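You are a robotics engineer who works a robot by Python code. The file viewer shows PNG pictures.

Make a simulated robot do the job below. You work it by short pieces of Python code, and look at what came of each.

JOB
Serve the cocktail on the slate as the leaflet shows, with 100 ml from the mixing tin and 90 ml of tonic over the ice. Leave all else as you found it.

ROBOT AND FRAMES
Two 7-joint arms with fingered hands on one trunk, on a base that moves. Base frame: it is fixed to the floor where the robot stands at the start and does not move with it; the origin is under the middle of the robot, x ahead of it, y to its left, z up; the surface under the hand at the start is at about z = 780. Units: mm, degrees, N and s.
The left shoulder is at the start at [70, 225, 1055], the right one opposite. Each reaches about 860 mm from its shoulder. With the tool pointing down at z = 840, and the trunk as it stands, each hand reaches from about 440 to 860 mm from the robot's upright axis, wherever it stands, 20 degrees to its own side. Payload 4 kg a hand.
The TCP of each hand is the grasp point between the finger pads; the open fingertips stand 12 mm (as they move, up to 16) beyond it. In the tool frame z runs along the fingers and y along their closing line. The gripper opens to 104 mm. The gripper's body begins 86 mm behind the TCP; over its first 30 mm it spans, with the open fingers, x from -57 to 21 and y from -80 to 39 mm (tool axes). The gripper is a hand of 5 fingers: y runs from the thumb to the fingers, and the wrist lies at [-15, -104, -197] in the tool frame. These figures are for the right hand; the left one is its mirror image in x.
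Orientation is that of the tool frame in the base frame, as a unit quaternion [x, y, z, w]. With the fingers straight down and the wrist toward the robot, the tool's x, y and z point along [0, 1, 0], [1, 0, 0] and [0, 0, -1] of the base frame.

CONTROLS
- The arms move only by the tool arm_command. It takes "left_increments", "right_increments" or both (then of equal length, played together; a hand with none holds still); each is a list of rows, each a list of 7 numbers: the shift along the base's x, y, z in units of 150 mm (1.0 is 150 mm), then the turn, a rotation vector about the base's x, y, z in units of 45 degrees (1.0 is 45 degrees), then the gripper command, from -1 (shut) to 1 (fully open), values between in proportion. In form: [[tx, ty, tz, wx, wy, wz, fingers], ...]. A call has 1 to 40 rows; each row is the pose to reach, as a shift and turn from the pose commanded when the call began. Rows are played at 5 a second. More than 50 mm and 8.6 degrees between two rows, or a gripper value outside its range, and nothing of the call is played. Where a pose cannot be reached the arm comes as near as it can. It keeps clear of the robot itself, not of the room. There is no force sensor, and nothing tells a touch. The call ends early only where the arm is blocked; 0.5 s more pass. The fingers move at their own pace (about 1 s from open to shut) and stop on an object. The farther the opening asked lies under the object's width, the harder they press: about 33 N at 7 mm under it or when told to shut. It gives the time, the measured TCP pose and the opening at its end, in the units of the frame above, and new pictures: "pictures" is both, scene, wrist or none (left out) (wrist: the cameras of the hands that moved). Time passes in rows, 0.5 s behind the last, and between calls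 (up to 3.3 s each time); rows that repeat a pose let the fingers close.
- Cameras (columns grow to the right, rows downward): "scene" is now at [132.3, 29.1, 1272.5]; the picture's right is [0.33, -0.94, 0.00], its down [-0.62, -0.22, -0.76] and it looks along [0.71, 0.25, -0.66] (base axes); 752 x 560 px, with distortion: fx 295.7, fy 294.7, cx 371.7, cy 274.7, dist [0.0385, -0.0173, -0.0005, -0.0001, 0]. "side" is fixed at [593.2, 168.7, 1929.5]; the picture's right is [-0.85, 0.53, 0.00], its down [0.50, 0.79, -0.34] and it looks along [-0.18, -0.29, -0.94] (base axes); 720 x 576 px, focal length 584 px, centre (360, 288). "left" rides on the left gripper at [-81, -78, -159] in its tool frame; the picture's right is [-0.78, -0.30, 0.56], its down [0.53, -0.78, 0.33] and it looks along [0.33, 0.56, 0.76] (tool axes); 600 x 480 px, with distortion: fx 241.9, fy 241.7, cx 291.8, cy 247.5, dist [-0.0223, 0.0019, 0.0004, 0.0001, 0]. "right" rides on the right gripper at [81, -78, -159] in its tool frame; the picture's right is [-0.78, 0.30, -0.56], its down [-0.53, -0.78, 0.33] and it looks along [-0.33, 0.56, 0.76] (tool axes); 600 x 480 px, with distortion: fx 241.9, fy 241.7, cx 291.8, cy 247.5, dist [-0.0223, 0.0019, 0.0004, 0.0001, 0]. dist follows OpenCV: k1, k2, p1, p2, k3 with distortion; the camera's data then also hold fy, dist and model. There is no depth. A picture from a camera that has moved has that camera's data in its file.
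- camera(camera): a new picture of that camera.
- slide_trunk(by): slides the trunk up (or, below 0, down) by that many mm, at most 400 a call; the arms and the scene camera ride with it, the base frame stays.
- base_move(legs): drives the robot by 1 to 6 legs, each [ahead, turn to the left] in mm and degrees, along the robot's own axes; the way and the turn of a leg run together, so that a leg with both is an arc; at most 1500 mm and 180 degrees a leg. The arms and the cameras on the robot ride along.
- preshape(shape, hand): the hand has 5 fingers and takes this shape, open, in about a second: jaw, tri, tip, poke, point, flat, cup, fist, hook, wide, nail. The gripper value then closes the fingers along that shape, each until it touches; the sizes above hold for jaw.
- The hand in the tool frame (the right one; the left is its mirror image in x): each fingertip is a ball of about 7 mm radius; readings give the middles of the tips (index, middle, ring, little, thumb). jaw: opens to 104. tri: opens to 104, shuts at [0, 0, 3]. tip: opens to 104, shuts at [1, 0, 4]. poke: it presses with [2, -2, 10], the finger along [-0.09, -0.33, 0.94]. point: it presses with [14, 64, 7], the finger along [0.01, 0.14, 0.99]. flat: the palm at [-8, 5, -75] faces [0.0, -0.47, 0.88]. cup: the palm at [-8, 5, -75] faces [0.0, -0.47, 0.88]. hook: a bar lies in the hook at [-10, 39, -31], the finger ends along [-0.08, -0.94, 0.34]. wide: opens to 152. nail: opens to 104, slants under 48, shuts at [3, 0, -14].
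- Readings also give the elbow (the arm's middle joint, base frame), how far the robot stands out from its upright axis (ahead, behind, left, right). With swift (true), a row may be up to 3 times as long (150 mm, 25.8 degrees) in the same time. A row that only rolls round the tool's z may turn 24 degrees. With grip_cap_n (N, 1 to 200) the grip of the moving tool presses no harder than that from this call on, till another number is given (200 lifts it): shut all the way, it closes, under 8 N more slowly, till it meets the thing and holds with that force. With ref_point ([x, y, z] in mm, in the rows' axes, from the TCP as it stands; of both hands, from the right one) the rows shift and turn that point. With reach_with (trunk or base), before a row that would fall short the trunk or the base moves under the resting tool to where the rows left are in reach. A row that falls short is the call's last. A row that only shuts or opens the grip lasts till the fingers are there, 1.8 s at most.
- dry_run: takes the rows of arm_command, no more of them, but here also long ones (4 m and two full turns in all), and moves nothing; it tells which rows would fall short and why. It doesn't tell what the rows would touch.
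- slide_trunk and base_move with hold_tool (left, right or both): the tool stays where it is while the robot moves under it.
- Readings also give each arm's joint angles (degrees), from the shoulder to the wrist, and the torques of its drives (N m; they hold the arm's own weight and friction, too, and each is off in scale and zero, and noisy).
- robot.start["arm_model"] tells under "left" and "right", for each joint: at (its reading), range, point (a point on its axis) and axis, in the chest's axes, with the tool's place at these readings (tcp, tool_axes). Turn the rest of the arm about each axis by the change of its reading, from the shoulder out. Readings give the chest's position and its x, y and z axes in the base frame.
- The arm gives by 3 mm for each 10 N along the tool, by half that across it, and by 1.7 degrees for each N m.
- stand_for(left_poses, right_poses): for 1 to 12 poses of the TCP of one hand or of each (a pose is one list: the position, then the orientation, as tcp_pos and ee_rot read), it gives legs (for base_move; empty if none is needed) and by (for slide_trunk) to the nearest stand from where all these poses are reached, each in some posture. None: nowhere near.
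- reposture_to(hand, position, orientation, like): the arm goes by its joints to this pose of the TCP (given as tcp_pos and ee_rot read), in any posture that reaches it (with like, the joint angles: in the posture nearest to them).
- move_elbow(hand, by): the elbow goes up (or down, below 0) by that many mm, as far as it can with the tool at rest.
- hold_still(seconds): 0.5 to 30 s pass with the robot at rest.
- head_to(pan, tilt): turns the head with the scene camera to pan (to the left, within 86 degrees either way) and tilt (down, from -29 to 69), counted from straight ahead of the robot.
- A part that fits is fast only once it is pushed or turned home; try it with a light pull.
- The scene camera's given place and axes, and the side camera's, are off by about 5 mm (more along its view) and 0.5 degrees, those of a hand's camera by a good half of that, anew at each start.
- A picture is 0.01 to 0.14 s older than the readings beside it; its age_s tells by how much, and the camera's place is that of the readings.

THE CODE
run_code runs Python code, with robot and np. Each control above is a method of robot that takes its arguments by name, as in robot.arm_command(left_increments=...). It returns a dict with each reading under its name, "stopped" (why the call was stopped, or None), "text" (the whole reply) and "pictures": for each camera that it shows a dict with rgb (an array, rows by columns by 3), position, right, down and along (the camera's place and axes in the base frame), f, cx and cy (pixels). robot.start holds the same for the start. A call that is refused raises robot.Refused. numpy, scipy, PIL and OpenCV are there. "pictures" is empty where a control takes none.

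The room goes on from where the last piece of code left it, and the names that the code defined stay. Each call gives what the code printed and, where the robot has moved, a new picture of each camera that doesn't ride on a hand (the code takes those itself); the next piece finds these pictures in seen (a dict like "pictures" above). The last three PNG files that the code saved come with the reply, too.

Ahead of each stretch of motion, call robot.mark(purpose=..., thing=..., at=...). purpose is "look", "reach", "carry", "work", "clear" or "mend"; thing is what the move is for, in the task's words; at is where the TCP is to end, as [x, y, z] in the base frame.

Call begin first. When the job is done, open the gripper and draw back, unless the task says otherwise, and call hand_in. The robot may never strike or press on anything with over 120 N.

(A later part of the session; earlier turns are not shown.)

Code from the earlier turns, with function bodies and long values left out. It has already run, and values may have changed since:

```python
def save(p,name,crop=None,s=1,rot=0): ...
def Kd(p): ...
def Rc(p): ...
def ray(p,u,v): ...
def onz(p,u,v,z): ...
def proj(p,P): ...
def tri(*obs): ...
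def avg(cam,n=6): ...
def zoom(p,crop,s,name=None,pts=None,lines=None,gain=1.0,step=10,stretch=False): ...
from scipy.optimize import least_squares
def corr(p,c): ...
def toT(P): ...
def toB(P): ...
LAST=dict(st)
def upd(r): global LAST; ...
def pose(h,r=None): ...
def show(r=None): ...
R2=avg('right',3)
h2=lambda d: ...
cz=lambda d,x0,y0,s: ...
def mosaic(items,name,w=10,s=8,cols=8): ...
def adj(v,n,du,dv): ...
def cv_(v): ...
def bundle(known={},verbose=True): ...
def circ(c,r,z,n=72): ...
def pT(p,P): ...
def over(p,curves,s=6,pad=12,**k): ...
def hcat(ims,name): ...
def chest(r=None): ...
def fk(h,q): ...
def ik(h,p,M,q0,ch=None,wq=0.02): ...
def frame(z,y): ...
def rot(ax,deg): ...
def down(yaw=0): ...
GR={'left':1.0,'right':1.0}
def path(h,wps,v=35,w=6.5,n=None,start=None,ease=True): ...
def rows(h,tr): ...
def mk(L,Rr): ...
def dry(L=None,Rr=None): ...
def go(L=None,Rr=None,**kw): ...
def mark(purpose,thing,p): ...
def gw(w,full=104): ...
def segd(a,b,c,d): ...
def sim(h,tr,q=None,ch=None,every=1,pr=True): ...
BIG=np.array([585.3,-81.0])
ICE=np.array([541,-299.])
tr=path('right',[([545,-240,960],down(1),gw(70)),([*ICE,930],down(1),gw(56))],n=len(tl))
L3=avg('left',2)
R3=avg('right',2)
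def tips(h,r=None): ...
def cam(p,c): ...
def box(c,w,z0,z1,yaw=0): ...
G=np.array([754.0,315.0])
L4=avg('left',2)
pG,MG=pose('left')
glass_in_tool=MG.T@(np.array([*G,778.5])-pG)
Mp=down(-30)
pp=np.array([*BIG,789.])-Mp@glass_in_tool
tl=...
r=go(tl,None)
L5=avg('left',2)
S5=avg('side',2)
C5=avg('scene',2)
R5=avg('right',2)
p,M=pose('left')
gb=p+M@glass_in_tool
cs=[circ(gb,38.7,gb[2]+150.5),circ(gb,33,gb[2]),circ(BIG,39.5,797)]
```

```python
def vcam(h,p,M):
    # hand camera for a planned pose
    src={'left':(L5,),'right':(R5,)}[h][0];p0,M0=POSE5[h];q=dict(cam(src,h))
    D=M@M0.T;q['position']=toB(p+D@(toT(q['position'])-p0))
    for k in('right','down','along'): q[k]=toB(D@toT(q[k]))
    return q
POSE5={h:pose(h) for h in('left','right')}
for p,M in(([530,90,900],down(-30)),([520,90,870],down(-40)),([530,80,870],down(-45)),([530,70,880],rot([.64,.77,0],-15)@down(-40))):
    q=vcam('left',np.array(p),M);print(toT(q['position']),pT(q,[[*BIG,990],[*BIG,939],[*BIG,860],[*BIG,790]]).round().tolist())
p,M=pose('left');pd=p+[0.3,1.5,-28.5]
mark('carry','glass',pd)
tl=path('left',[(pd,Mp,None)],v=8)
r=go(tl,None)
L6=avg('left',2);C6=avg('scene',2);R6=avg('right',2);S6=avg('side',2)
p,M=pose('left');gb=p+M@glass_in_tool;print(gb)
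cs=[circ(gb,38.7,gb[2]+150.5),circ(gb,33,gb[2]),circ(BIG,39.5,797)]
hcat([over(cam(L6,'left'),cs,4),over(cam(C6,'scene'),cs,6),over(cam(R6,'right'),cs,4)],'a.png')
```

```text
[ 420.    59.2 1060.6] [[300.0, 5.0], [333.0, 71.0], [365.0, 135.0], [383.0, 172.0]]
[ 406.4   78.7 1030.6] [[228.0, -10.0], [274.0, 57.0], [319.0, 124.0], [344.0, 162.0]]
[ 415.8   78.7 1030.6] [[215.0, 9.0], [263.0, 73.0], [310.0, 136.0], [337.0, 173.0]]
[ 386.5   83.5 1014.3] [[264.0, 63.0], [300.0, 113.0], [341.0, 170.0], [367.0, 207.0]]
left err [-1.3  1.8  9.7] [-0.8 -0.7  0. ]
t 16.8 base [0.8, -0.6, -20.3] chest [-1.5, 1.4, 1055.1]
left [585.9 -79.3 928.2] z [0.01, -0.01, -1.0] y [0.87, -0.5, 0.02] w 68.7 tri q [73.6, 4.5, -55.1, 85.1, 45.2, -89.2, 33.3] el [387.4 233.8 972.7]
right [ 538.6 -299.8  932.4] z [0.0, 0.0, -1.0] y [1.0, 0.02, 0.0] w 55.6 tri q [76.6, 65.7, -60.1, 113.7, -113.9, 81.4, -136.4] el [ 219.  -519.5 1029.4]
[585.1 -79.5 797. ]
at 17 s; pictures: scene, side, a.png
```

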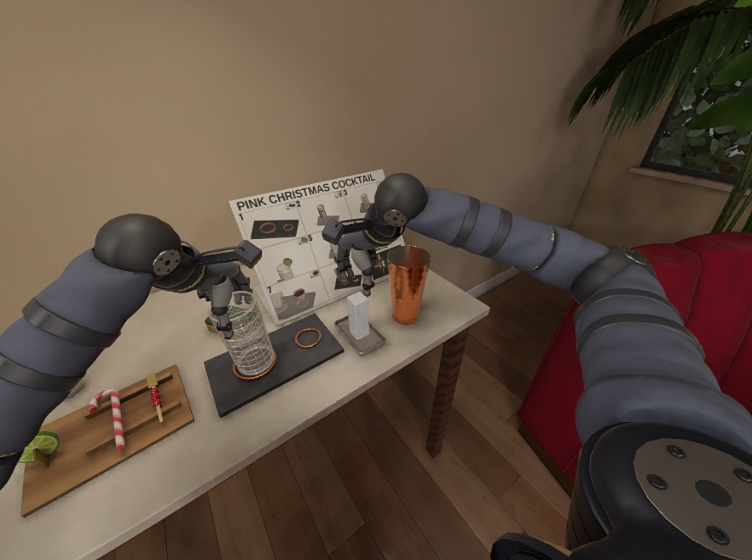

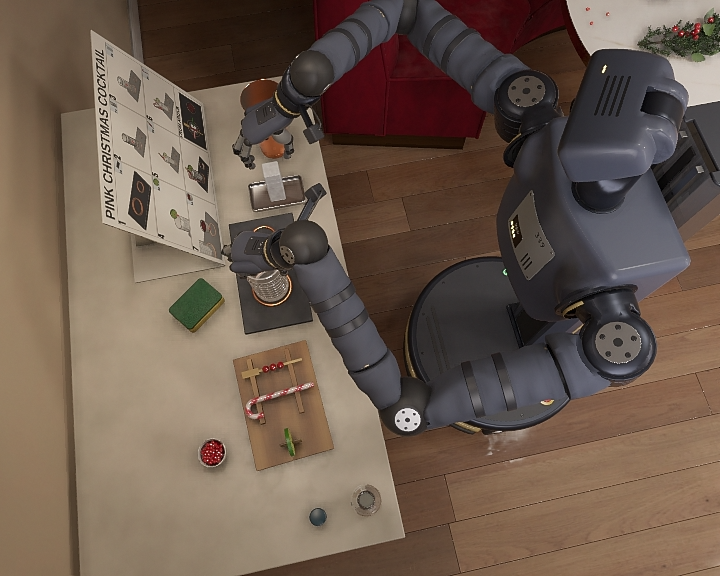

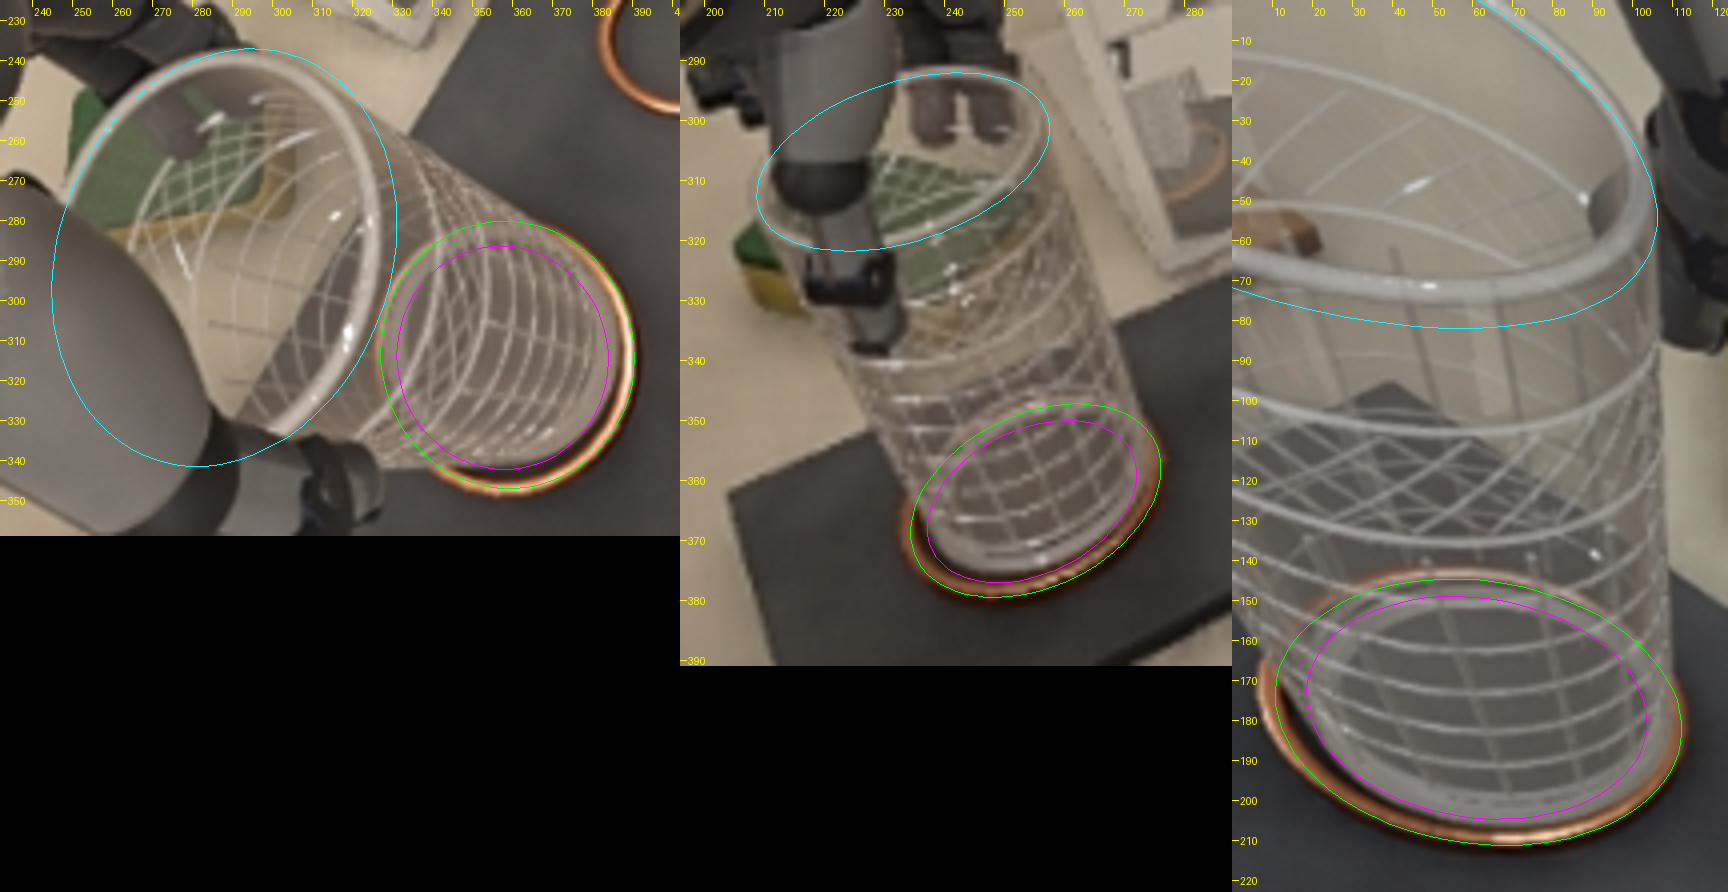

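```python
hcat([zoom(R6,(0,125,125,225),7),zoom(L6,(315,265,400,360),7)],'a.png')
hcat([zoom(S6,(240,255,300,315),10),zoom(C6,(222,335,286,390),11)],'b.png')
hcat([zoom(R3,(0,125,125,225),7),zoom(R2,(215,275,290,355),8)],'c.png')
print(LAST['left_joint torques'],LAST['left_fingertips'])
```

```text
[10.31, -2.99, 1.1, -0.2, 0.51, 0.23, -0.05] [[-8.4, 40.9, 4.0], [8.5, 40.7, 3.1], [24.5, -4.9, -65.1], [37.1, -5.5, -70.1], [0.7, -43.2, 4.1]]
at 17 s; pictures: a.png, b.png, c.png
```

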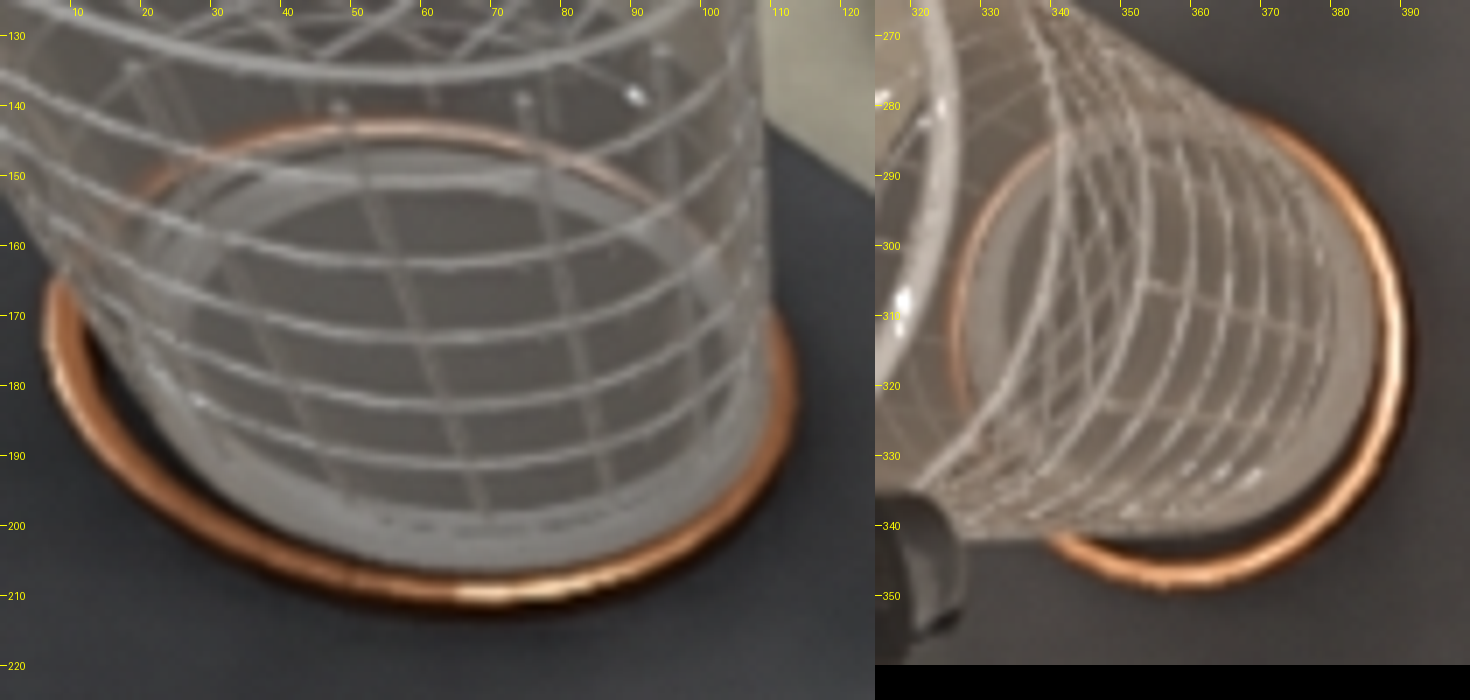

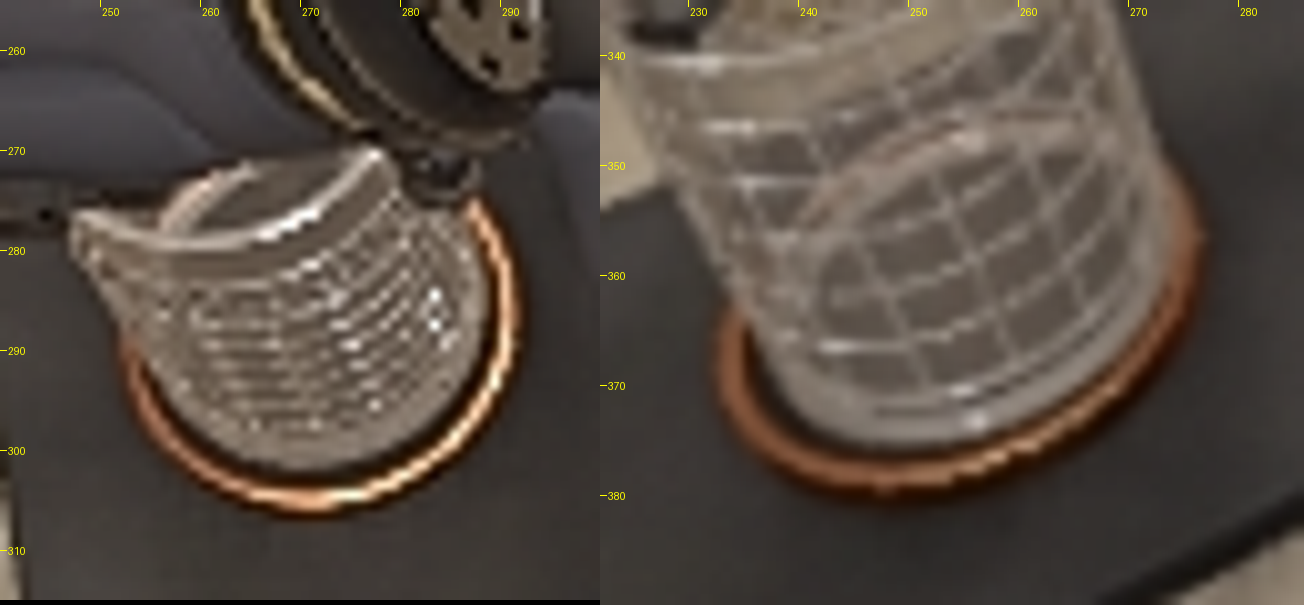

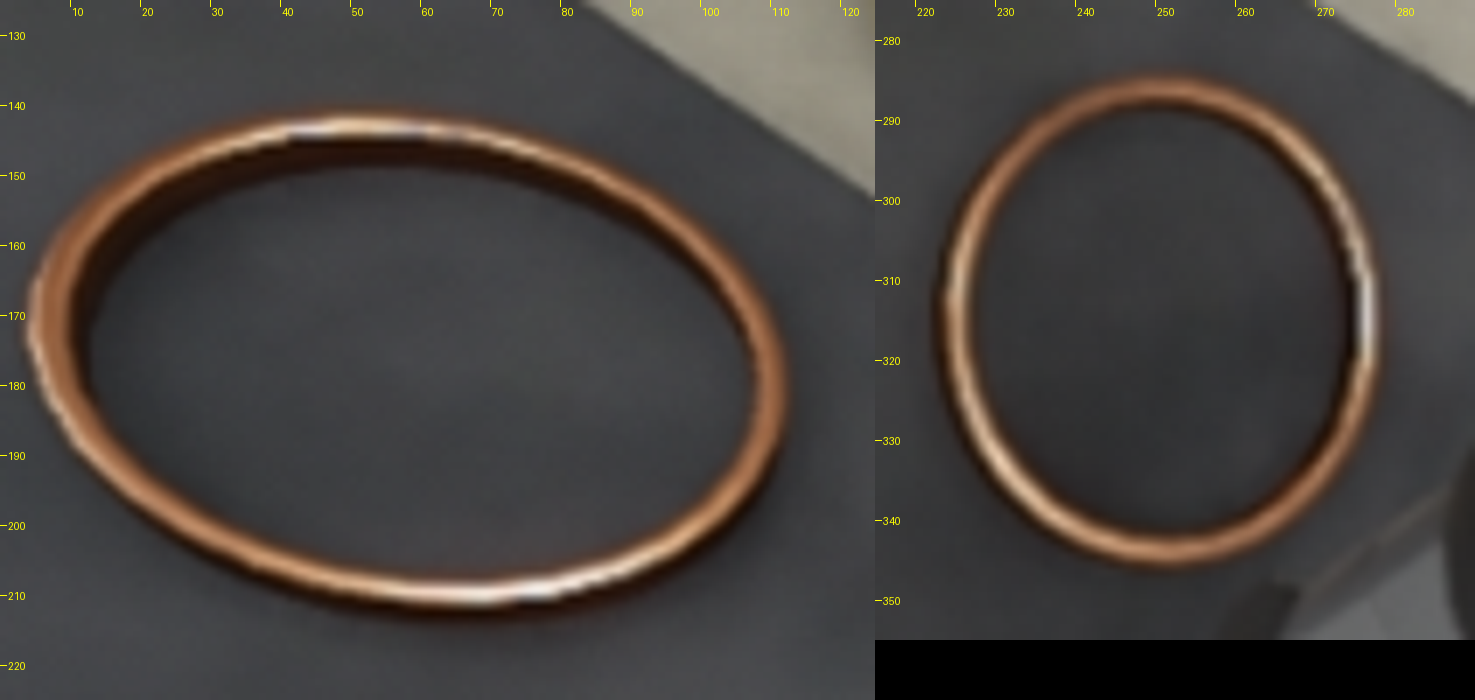

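```python
def fitcirc(obs,x0,fixz=None,fixr=None):
    # obs: list of (cam, [(u,v)...]); returns a,l,z,r in the table frame
    rays=[(toT(o),toT(d)) for p,uv in obs for o,d in [ray(p,*q) for q in uv]]
    def f(x):
        z=fixz if fixz is not None else x[2];rr=fixr if fixr is not None else x[3]
        return np.r_[[np.linalg.norm((o+d*(z-o[2])/d[2])[:2]-x[:2])-rr for o,d in rays],1e-3*(x[2]-z),1e-3*(x[3]-rr)]
    s=least_squares(f,x0);return s.x,np.round(np.sqrt(np.mean(s.fun**2)),2)
def zp(pts,x0,y0,s,off=0): return [(x0+(x-off)/s,y0+y/s) for x,y in pts]
gR=(cam(R6,'right'),zp([(400,150),(130,300),(480,568),(760,400),(200,195),(230,480),(680,510),(640,215)],0,125,7))
rR=(cam(R6,'right'),zp([(400,128),(62,330),(480,590),(778,400),(180,495),(700,525),(150,175)],0,125,7))
gL=(cam(L6,'left'),zp([(968,310),(1372,330),(1180,537),(1150,110),(1320,470)],315,265,7,875))
rL=(cam(L6,'left'),zp([(955,310),(1393,330),(1185,574),(1340,495),(1330,175),(1020,165)],315,265,7,875))
gS=(cam(S6,'side'),zp([(310,470),(488,300),(440,410),(180,415)],240,255,10))
rS=(cam(S6,'side'),zp([(310,500),(510,310),(455,435),(175,445),(130,365),(480,215)],240,255,10))
gC=(cam(C6,'scene'),zp([(905,445),(1178,240),(1080,380),(770,385),(1130,320)],222,335,11,600))
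rC=(cam(C6,'scene'),zp([(890,475),(1188,235),(1085,400),(733,350),(1060,122),(900,145),(790,445)],222,335,11,600))
for nm,g_,r_ in(('R',gR,rR),('L',gL,rL),('S',gS,rS),('C',gC,rC)):
    print(nm,'glass',fitcirc([g_],[585,-80,798,34],fixz=798),'ring',fitcirc([r_],[585,-80,798,39],fixz=798))
print('all glass',fitcirc([gR,gL,gS,gC],[585,-80,798,34]),'ring',fitcirc([rR,rL,rS,rC],[585,-80,798,39]))
```

```text
R glass (array([587.2, -80.4, 798. ,  35.2]), np.float64(0.5)) ring (array([586.2, -79.1, 798. ,  39.3]), np.float64(0.51))
L glass (array([587.8, -82.5, 798. ,  36.3]), np.float64(0.08)) ring (array([586.5, -80.6, 798. ,  39.5]), np.float64(0.23))
S glass (array([585.8, -84.2, 798. ,  35.5]), np.float64(0.17)) ring (array([585.5, -81.6, 798. ,  39.3]), np.float64(0.18))
C glass (array([591.6, -82.5, 798. ,  36.5]), np.float64(0.76)) ring (array([589.4, -81.1, 798. ,  39.6]), np.float64(0.59))
all glass (array([585.7, -82.4, 802.4,  35.1]), np.float64(0.75)) ring (array([585.2, -80.8, 801.7,  39.2]), np.float64(0.6))
at 17 s; pictures: none, as the robot has not moved
```

```python
def rel(h,steps,**kw):
    """steps: list of (da,dl,dz[,grip]) from the commanded pose, table frame"""
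    rw=[[*map(float,toB(s[:3])/150),0.,0.,0.,float(s[3] if len(s)>3 else GR[h])] for s in steps]
    r=upd(robot.arm_command(**{h+'_increments':rw},**kw));GR[h]=rw[-1][6];show();return r
mark('mend','glass',[586,-79.3,930])
r=rel('left',[(0,0,7),(-0.6,1.0,11.5),(-1.2,2.0,11.5)])
L7=avg('left',2);C7=avg('scene',2);R7=avg('right',2);S7=avg('side',2)
hcat([zoom(R7,(0,125,125,225),7),zoom(L7,(315,265,400,360),7)],'a.png')
hcat([zoom(S7,(240,255,300,315),10),zoom(C7,(222,335,286,390),11)],'b.png')
```

```text
t 17.9 base [0.9, -0.6, -20.3] chest [-0.8, -0.5, 1055.6]
left [585.8 -79.5 928.4] z [0.0, -0.01, -1.0] y [0.86, -0.5, 0.0] w 68.8 tri q [74.0, 4.4, -54.9, 85.0, 45.8, -90.1, 33.1] el [390.7 236.2 973. ]
right [ 540.4 -300.8  932. ] z [0.0, 0.0, -1.0] y [1.0, 0.02, 0.0] w 55.6 tri q [76.7, 65.7, -60.1, 113.7, -113.9, 81.5, -136.4] el [ 220.  -518.7 1032.3]
at 18 s; pictures: scene, side, a.png, b.png
```

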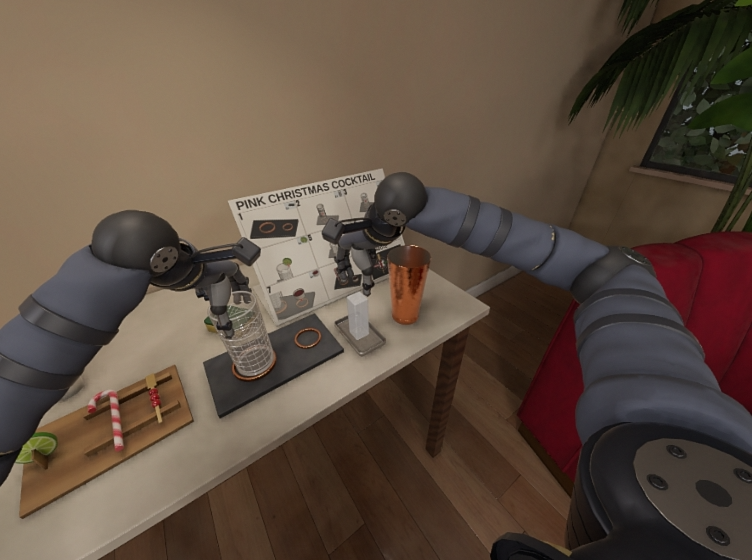

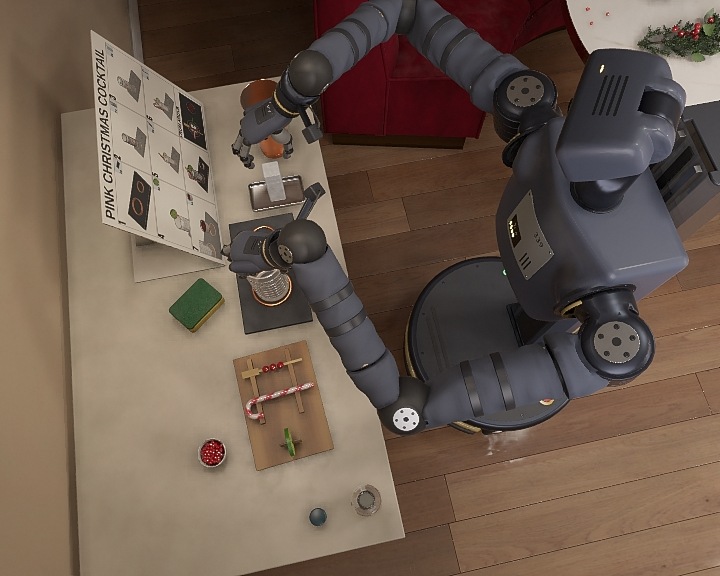

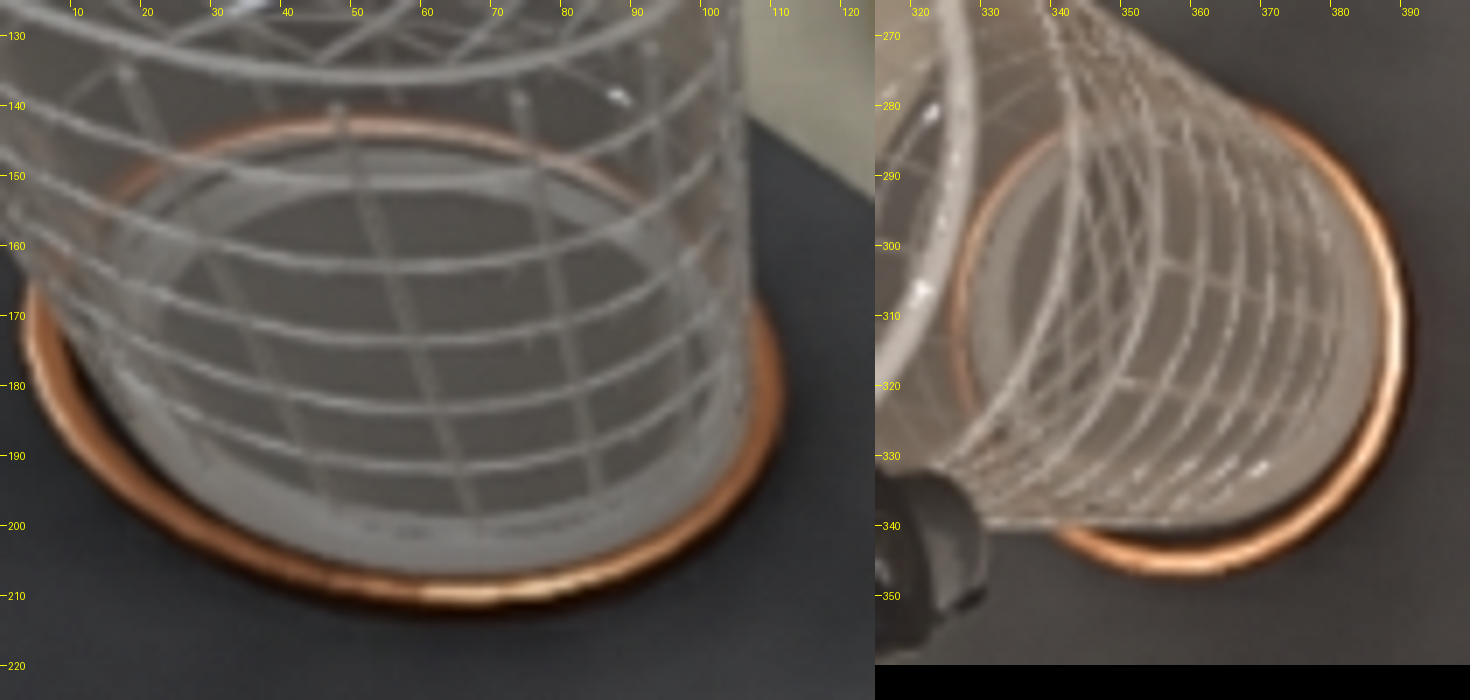

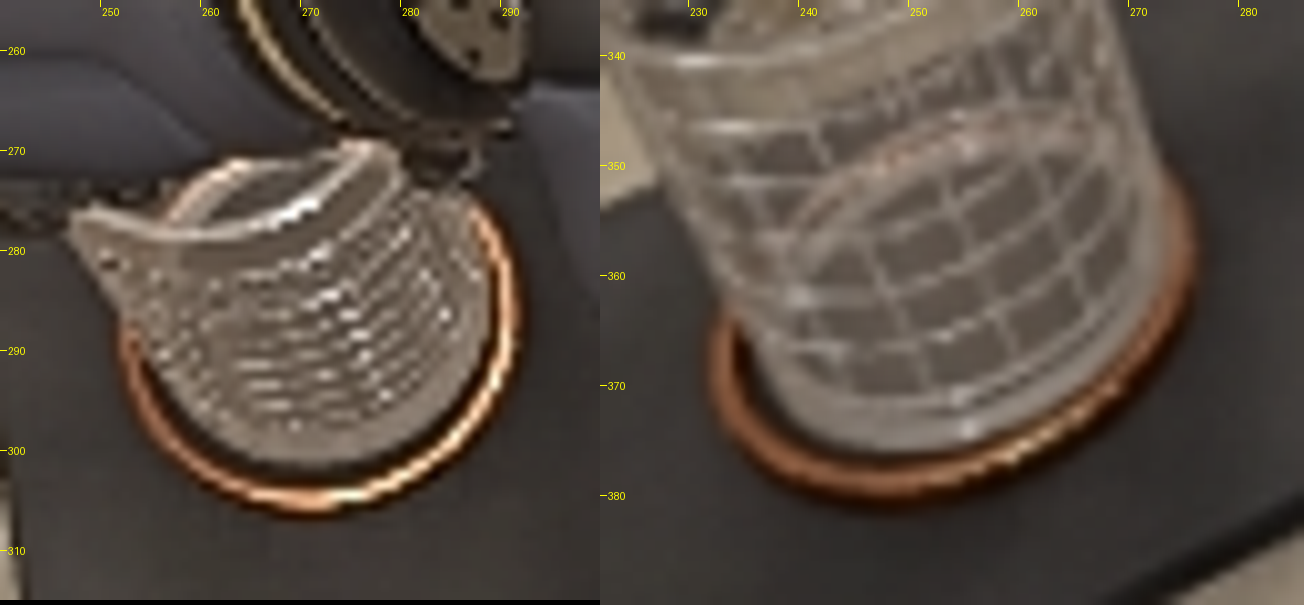

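```python
r=rel('left',[(0,0.3,3),(0,1.0,4)])
L7=avg('left',2);C7=avg('scene',2);R7=avg('right',2);S7=avg('side',2)
hcat([zoom(R7,(0,125,125,225),7),zoom(L7,(315,265,400,360),7)],'a.png')
hcat([zoom(S7,(240,255,300,315),10),zoom(C7,(222,335,286,390),11)],'b.png')
```

```text
t 18.6 base [0.8, -0.6, -20.3] chest [-0.7, -0.5, 1055.7]
left [585.9 -78.4 933.1] z [-0.0, -0.0, -1.0] y [0.87, -0.5, -0.0] w 69.3 tri q [74.3, 4.4, -54.6, 85.0, 46.2, -90.7, 33.1] el [391.9 233.1 973.4]
right [ 540.6 -300.5  931.8] z [0.0, 0.0, -1.0] y [1.0, 0.02, 0.0] w 55.6 tri q [76.7, 65.7, -60.1, 113.7, -113.9, 81.5, -136.4] el [ 219.2 -516.7 1029.5]
at 19 s; pictures: scene, side, a.png, b.png
```

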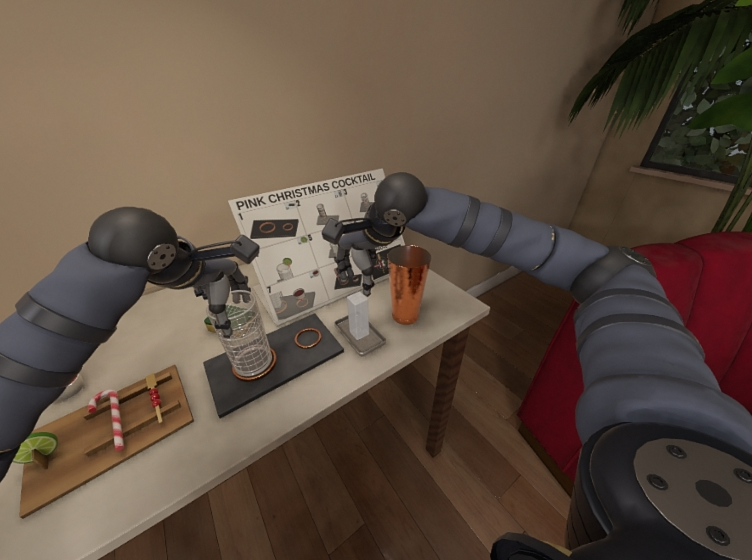

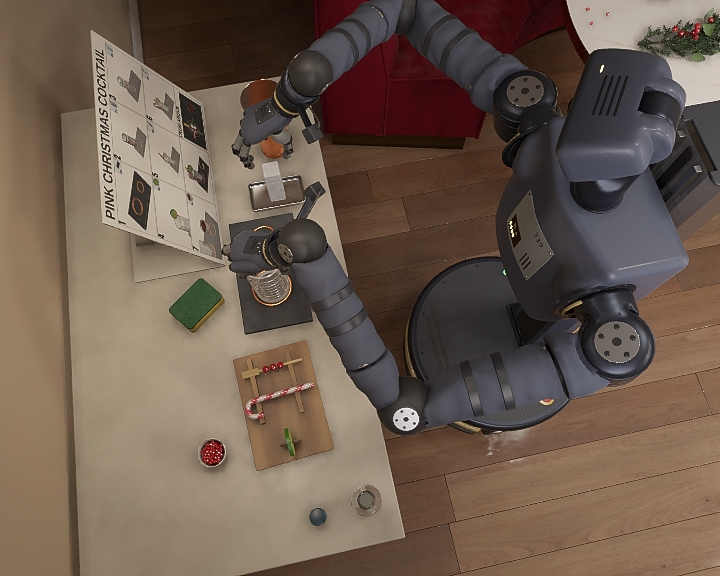

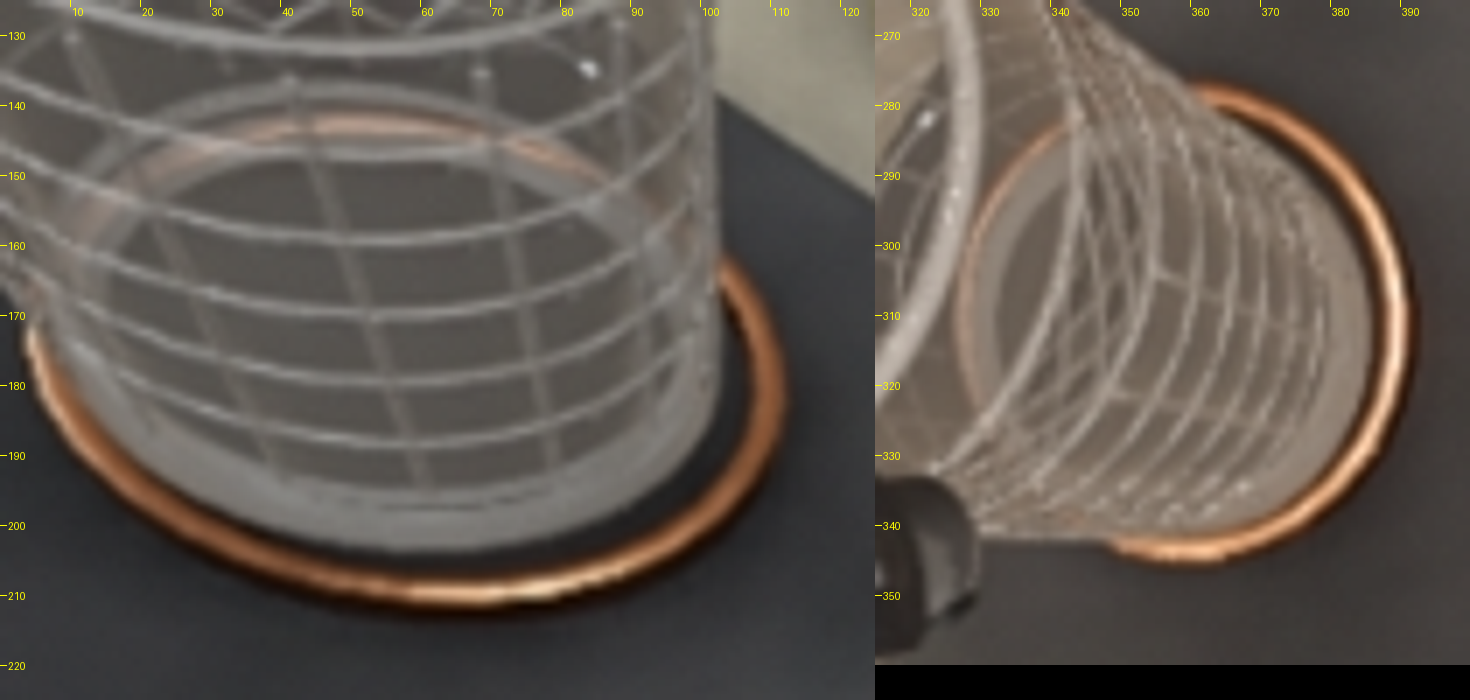

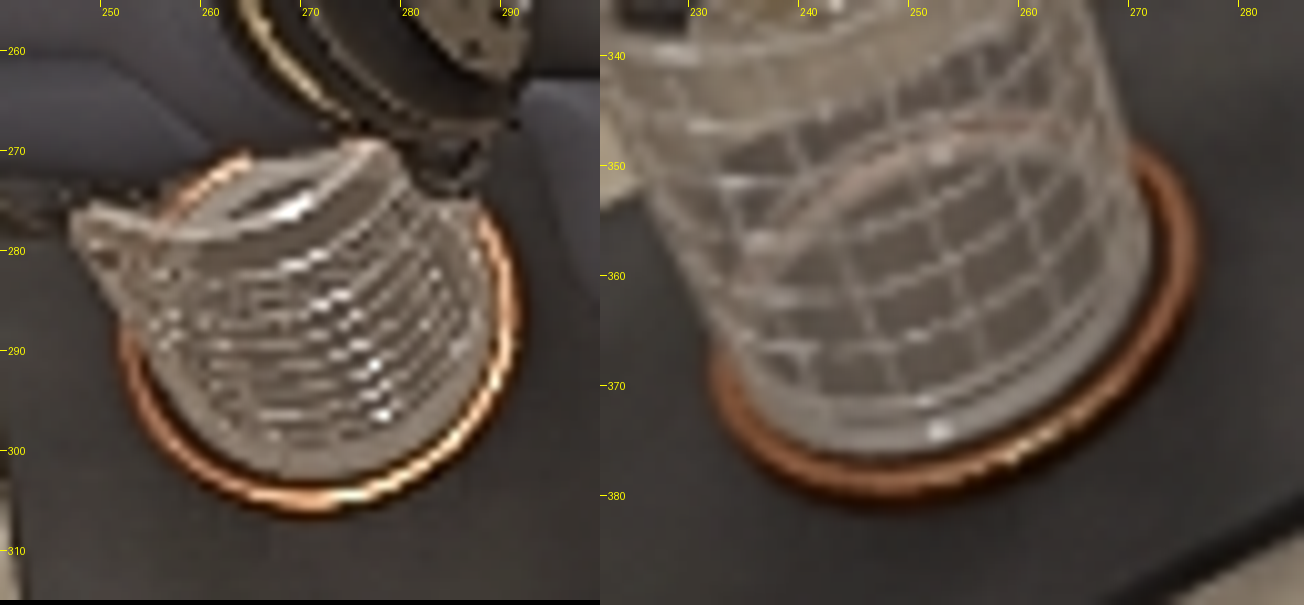

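```python
gR=(cam(R7,'right'),zp([(330,80),(45,260),(430,552),(720,370),(130,135),(170,465),(640,490),(590,150)],0,125,7))
rR=(cam(R7,'right'),zp([(370,124),(40,330),(470,592),(768,400),(160,495),(690,527),(140,172)],0,125,7))
gL=(cam(L7,'left'),zp([(962,320),(1372,330),(1170,541),(1305,185),(1320,480),(1020,175)],315,265,7,875))
rL=(cam(L7,'left'),zp([(960,310),(1396,320),(1195,550),(1340,480),(1340,165),(1020,160),(1220,98)],315,265,7,875))
gS=(cam(S7,'side'),zp([(310,480),(492,305),(445,420),(180,420)],240,255,10))
rS=(cam(S7,'side'),zp([(310,498),(510,310),(455,435),(175,445),(130,365),(480,215)],240,255,10))
gC=(cam(C7,'scene'),zp([(880,456),(1152,250),(1065,385),(745,395),(1115,330)],222,335,11,600))
rC=(cam(C7,'scene'),zp([(890,480),(1184,240),(1085,402),(725,360),(1040,125),(890,150),(785,450)],222,335,11,600))
for nm,g_,r_ in(('R',gR,rR),('L',gL,rL),('S',gS,rS),('C',gC,rC)):
    a=fitcirc([g_],[585,-80,798,34],fixz=802.5,fixr=35.3);b=fitcirc([r_],[585,-80,798,39],fixz=799,fixr=39.3);print(nm,a,b,(a[0]-b[0])[:2])
print('all glass',fitcirc([gR,gL,gS,gC],[585,-80,798,34]),'ring',fitcirc([rR,rL,rS,rC],[585,-80,798,39]))
```

```text
R (array([587. , -75.9, 802.5,  35.3]), np.float64(2.18)) (array([585.4, -80.6, 799. ,  39.3]), np.float64(0.47)) [1.6 4.7]
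L (array([584.7, -79.4, 802.5,  35.3]), np.float64(1.03)) (array([585.5, -81.7, 799. ,  39.3]), np.float64(0.2)) [-0.8  2.4]
S (array([584.8, -80. , 802.5,  35.3]), np.float64(0.13)) (array([585.4, -81.4, 799. ,  39.3]), np.float64(0.09)) [-0.5  1.4]
C (array([586.2, -78.8, 802.5,  35.3]), np.float64(0.28)) (array([588. , -80.7, 799. ,  39.3]), np.float64(0.65)) [-1.8  1.9]
all glass (array([583.9, -79.1, 807.8,  36.4]), np.float64(1.08)) ring (array([585.2, -81.3, 801. ,  39.3]), np.float64(0.7))
at 19 s; pictures: none, as the robot has not moved
```

```python
mark('carry','glass',[586.3,-80.2,919])
r=rel('left',[(0.4,-1.8,-1.5),(0.4,-1.8,-5),(0.4,-1.8,-9),(0.4,-1.8,-13)])
L7=avg('left',2);C7=avg('scene',2);R7=avg('right',2);S7=avg('side',2)
hcat([zoom(R7,(0,125,125,225),7),zoom(L7,(315,265,400,360),7)],'a.png')
hcat([zoom(S7,(240,255,300,315),10),zoom(C7,(222,335,286,390),11)],'b.png')
print(r['left_joint torques'])
```

```text
t 19.8 base [0.8, -0.6, -20.3] chest [-1.2, -0.4, 1055.8]
left [586.5 -80.4 920.8] z [-0.0, -0.01, -1.0] y [0.87, -0.5, 0.0] w 69.5 tri q [73.1, 4.5, -55.2, 85.2, 45.3, -89.6, 33.2] el [390.5 233.9 970.8]
right [ 540.2 -300.8  932.1] z [0.0, 0.0, -1.0] y [1.0, 0.02, 0.0] w 55.6 tri q [76.7, 65.7, -60.1, 113.7, -113.9, 81.5, -136.4] el [ 219.2 -516.7 1029.5]
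[16.78, -0.94, 4.83, 2.28, -0.61, 0.71, 0.05]
at 20 s; pictures: scene, side, a.png, b.png
```

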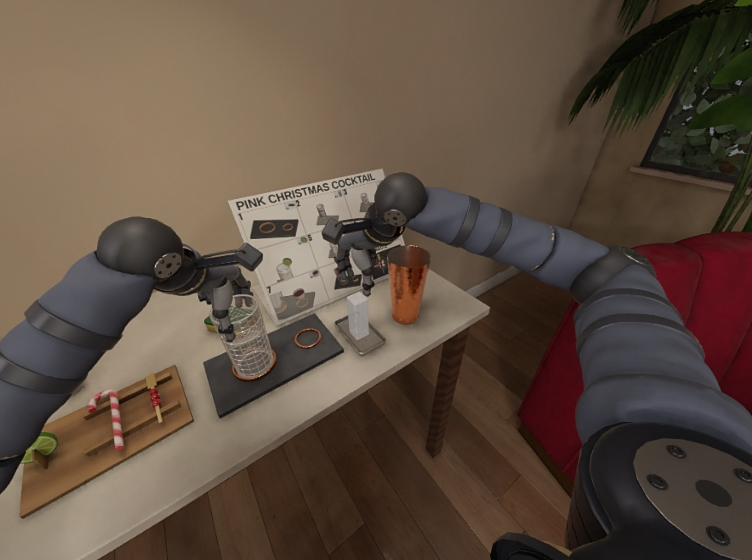

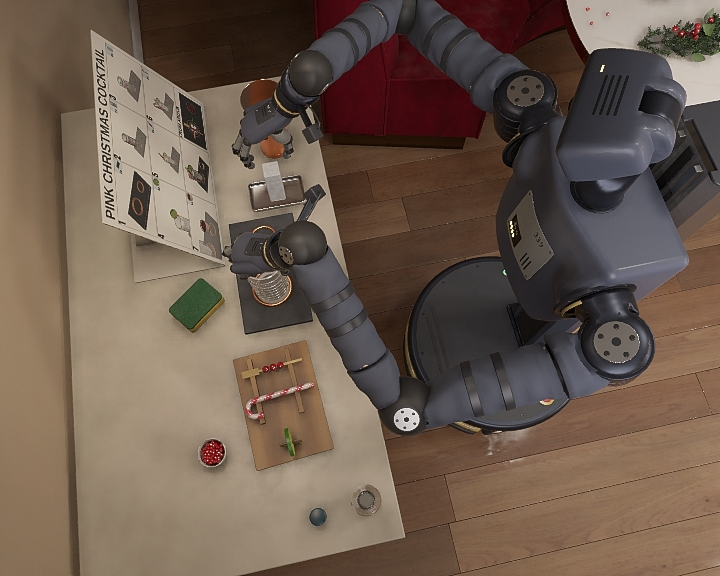

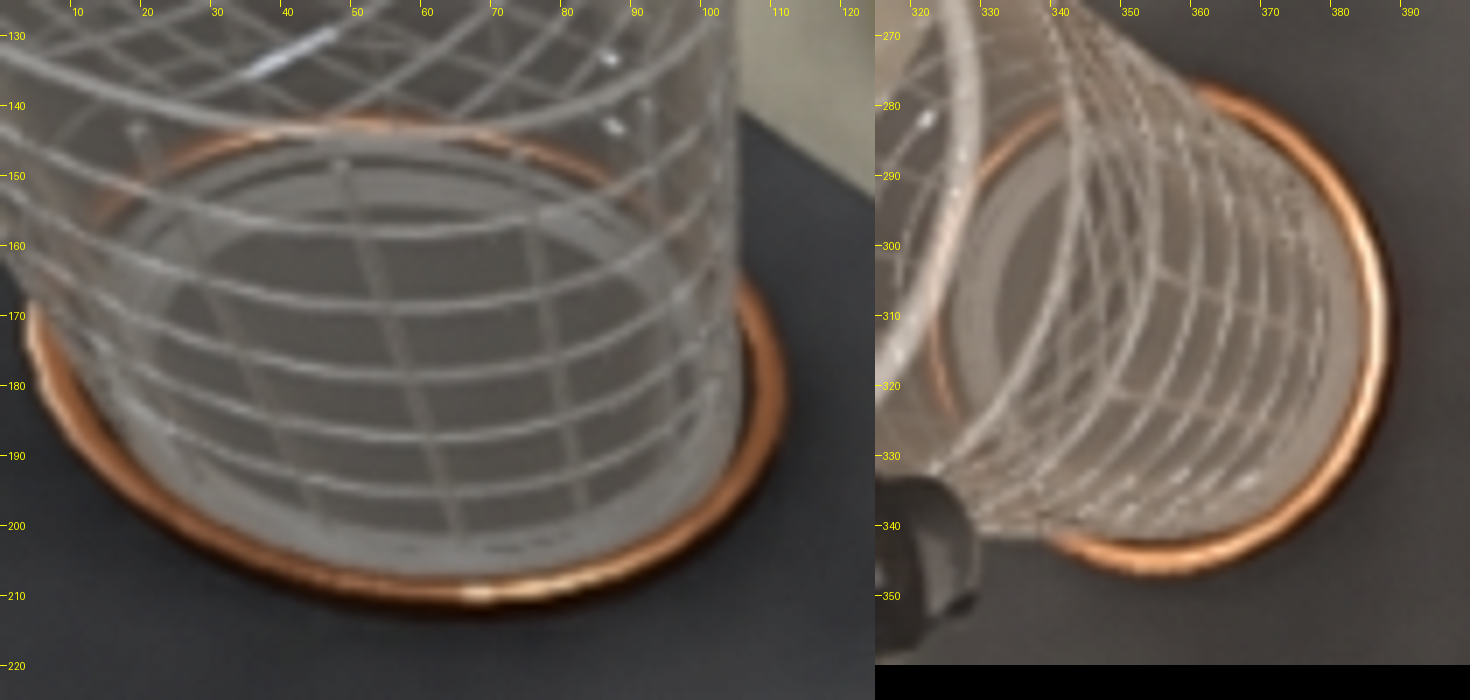

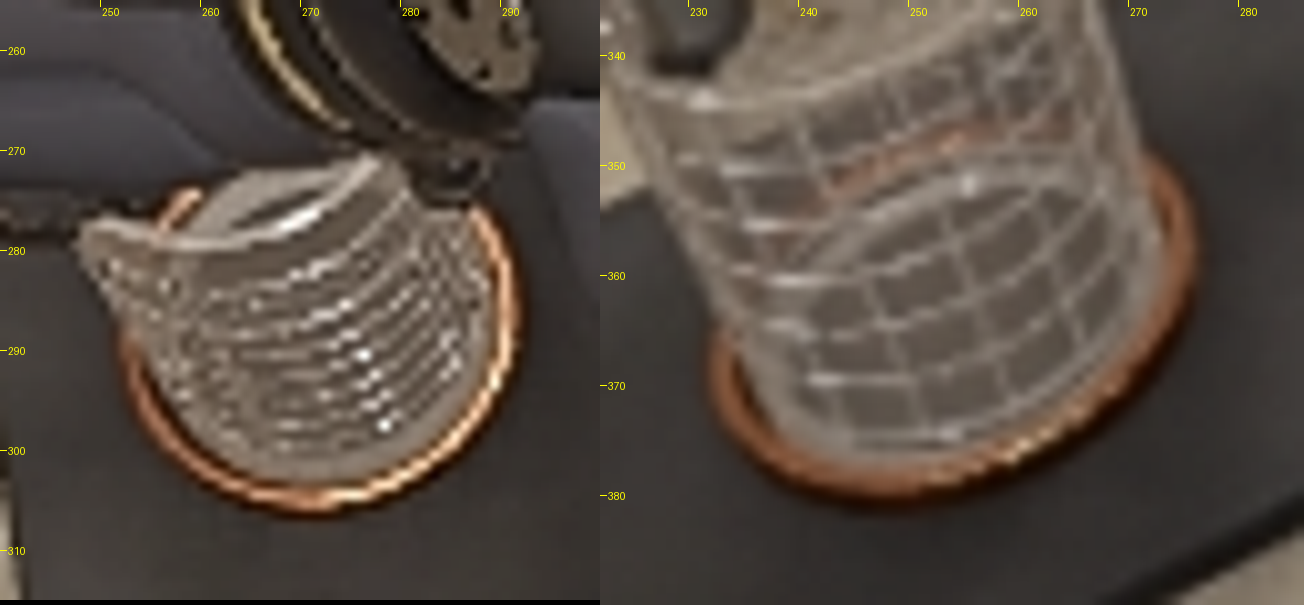

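```python
p,M=pose('left');GL=np.array([585.3,-81.0])
mark('clear','glass',[500,85,880])
t1=[(p+[0,0,-2.5],M,GR['left']),(p+[0,0,-2.5],M,gw(98))]
GR['left']=gw(98)
Mpark=rot([.64,.77,0],-12)@down(-40)
t2=path('left',[(p+[0,0,35],M,None),([560,-10,975],down(-35),None),([520,70,935],Mpark,None),([515,88,885],Mpark,None)],start=(t1[-1][0],M),v=30)
tl=t1+t2
sim('left',tl,every=3)
pr,Mr=pose('right')
tr=[(pr,Mr,GR['right'])]*(len(tl)-6)+path('right',[([*ICE,884.5],down(1),gw(48))],n=6)
r=go(tl,tr)
L8=avg('left',2);C8=avg('scene',2);R8=avg('right',2);S8=avg('side',2)
cs=[circ(GL,39,940),circ(GL,35.3,789)]
hcat([over(cam(L8,'left'),cs,5),over(cam(C8,'scene'),cs,8)],'a.png')
zoom(R8,(150,180,400,400),4,'b.png',lines=[pT(cam(R8,'right'),c) for c in box(ICE,32,785.5,888.3,1)],pts=pT(cam(R8,'right'),tips('right')),step=50)
save(L8,'c.png',None,2)
```

```text
0 [586.5 -80.4 918.3] q [ 73.   5. -55.  85.  45. -89.  33.] e 0.0 el [388. 234. 969.] wr [ 504.  -14. 1115.] {'bottle': 93}
3 [586.5 -80.4 941. ] q [ 75.   4. -54.  84.  46. -91.  33.] e 0.0 el [391. 230. 983.] wr [ 504.  -14. 1138.] {'bottle': 97}
6 [563.8 -19.2 974.6] q [ 75.  13. -49.  94.  54. -96.  28.] e 0.0 el [387. 281. 986.] wr [ 486.   52. 1172.] {'bottle': 64}
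9 [527.9  52.5 951.4] q [ 63.  28. -42. 114.  56. -89.  25.] e 0.0 el [340. 369. 935.] wr [ 434.  147. 1131.] {'bottle': 64}
12 [515.1  87.1 890.6] q [ 50.  38. -39. 122.  54. -78.  20.] e 0.0 el [283. 416. 894.] wr [ 415.  190. 1062.] {'bottle': 81}
13 [515.  88. 885.] q [ 49.  38. -39. 122.  53. -77.  20.] e 0.0 el [280. 418. 892.] wr [ 415.  191. 1056.] {'bottle': 82}
left err [-1.6  0.4 -1.3] [ 0.4 -0.2  0. ]
right err [-0.4 -0.3 -1.6] [-0.3  0.2 -0.1]
t 23.8 base [0.8, -0.6, -20.3] chest [-0.0, -0.4, 1053.7]
left [513.4  88.4 883.7] z [0.16, -0.13, -0.98] y [0.75, -0.63, 0.21] w 95.2 tri q [53.2, 41.7, -45.1, 122.2, 54.6, -73.8, 23.3] el [284.6 434.3 910.6]
right [ 540.6 -299.3  882.9] z [-0.0, -0.0, -1.0] y [1.0, 0.02, -0.0] w 48.2 tri q [71.4, 66.4, -62.6, 114.9, -118.7, 76.5, -134.4] el [ 212.  -520.9 1014.2]
at 24 s; pictures: scene, side, a.png, b.png, c.png
```

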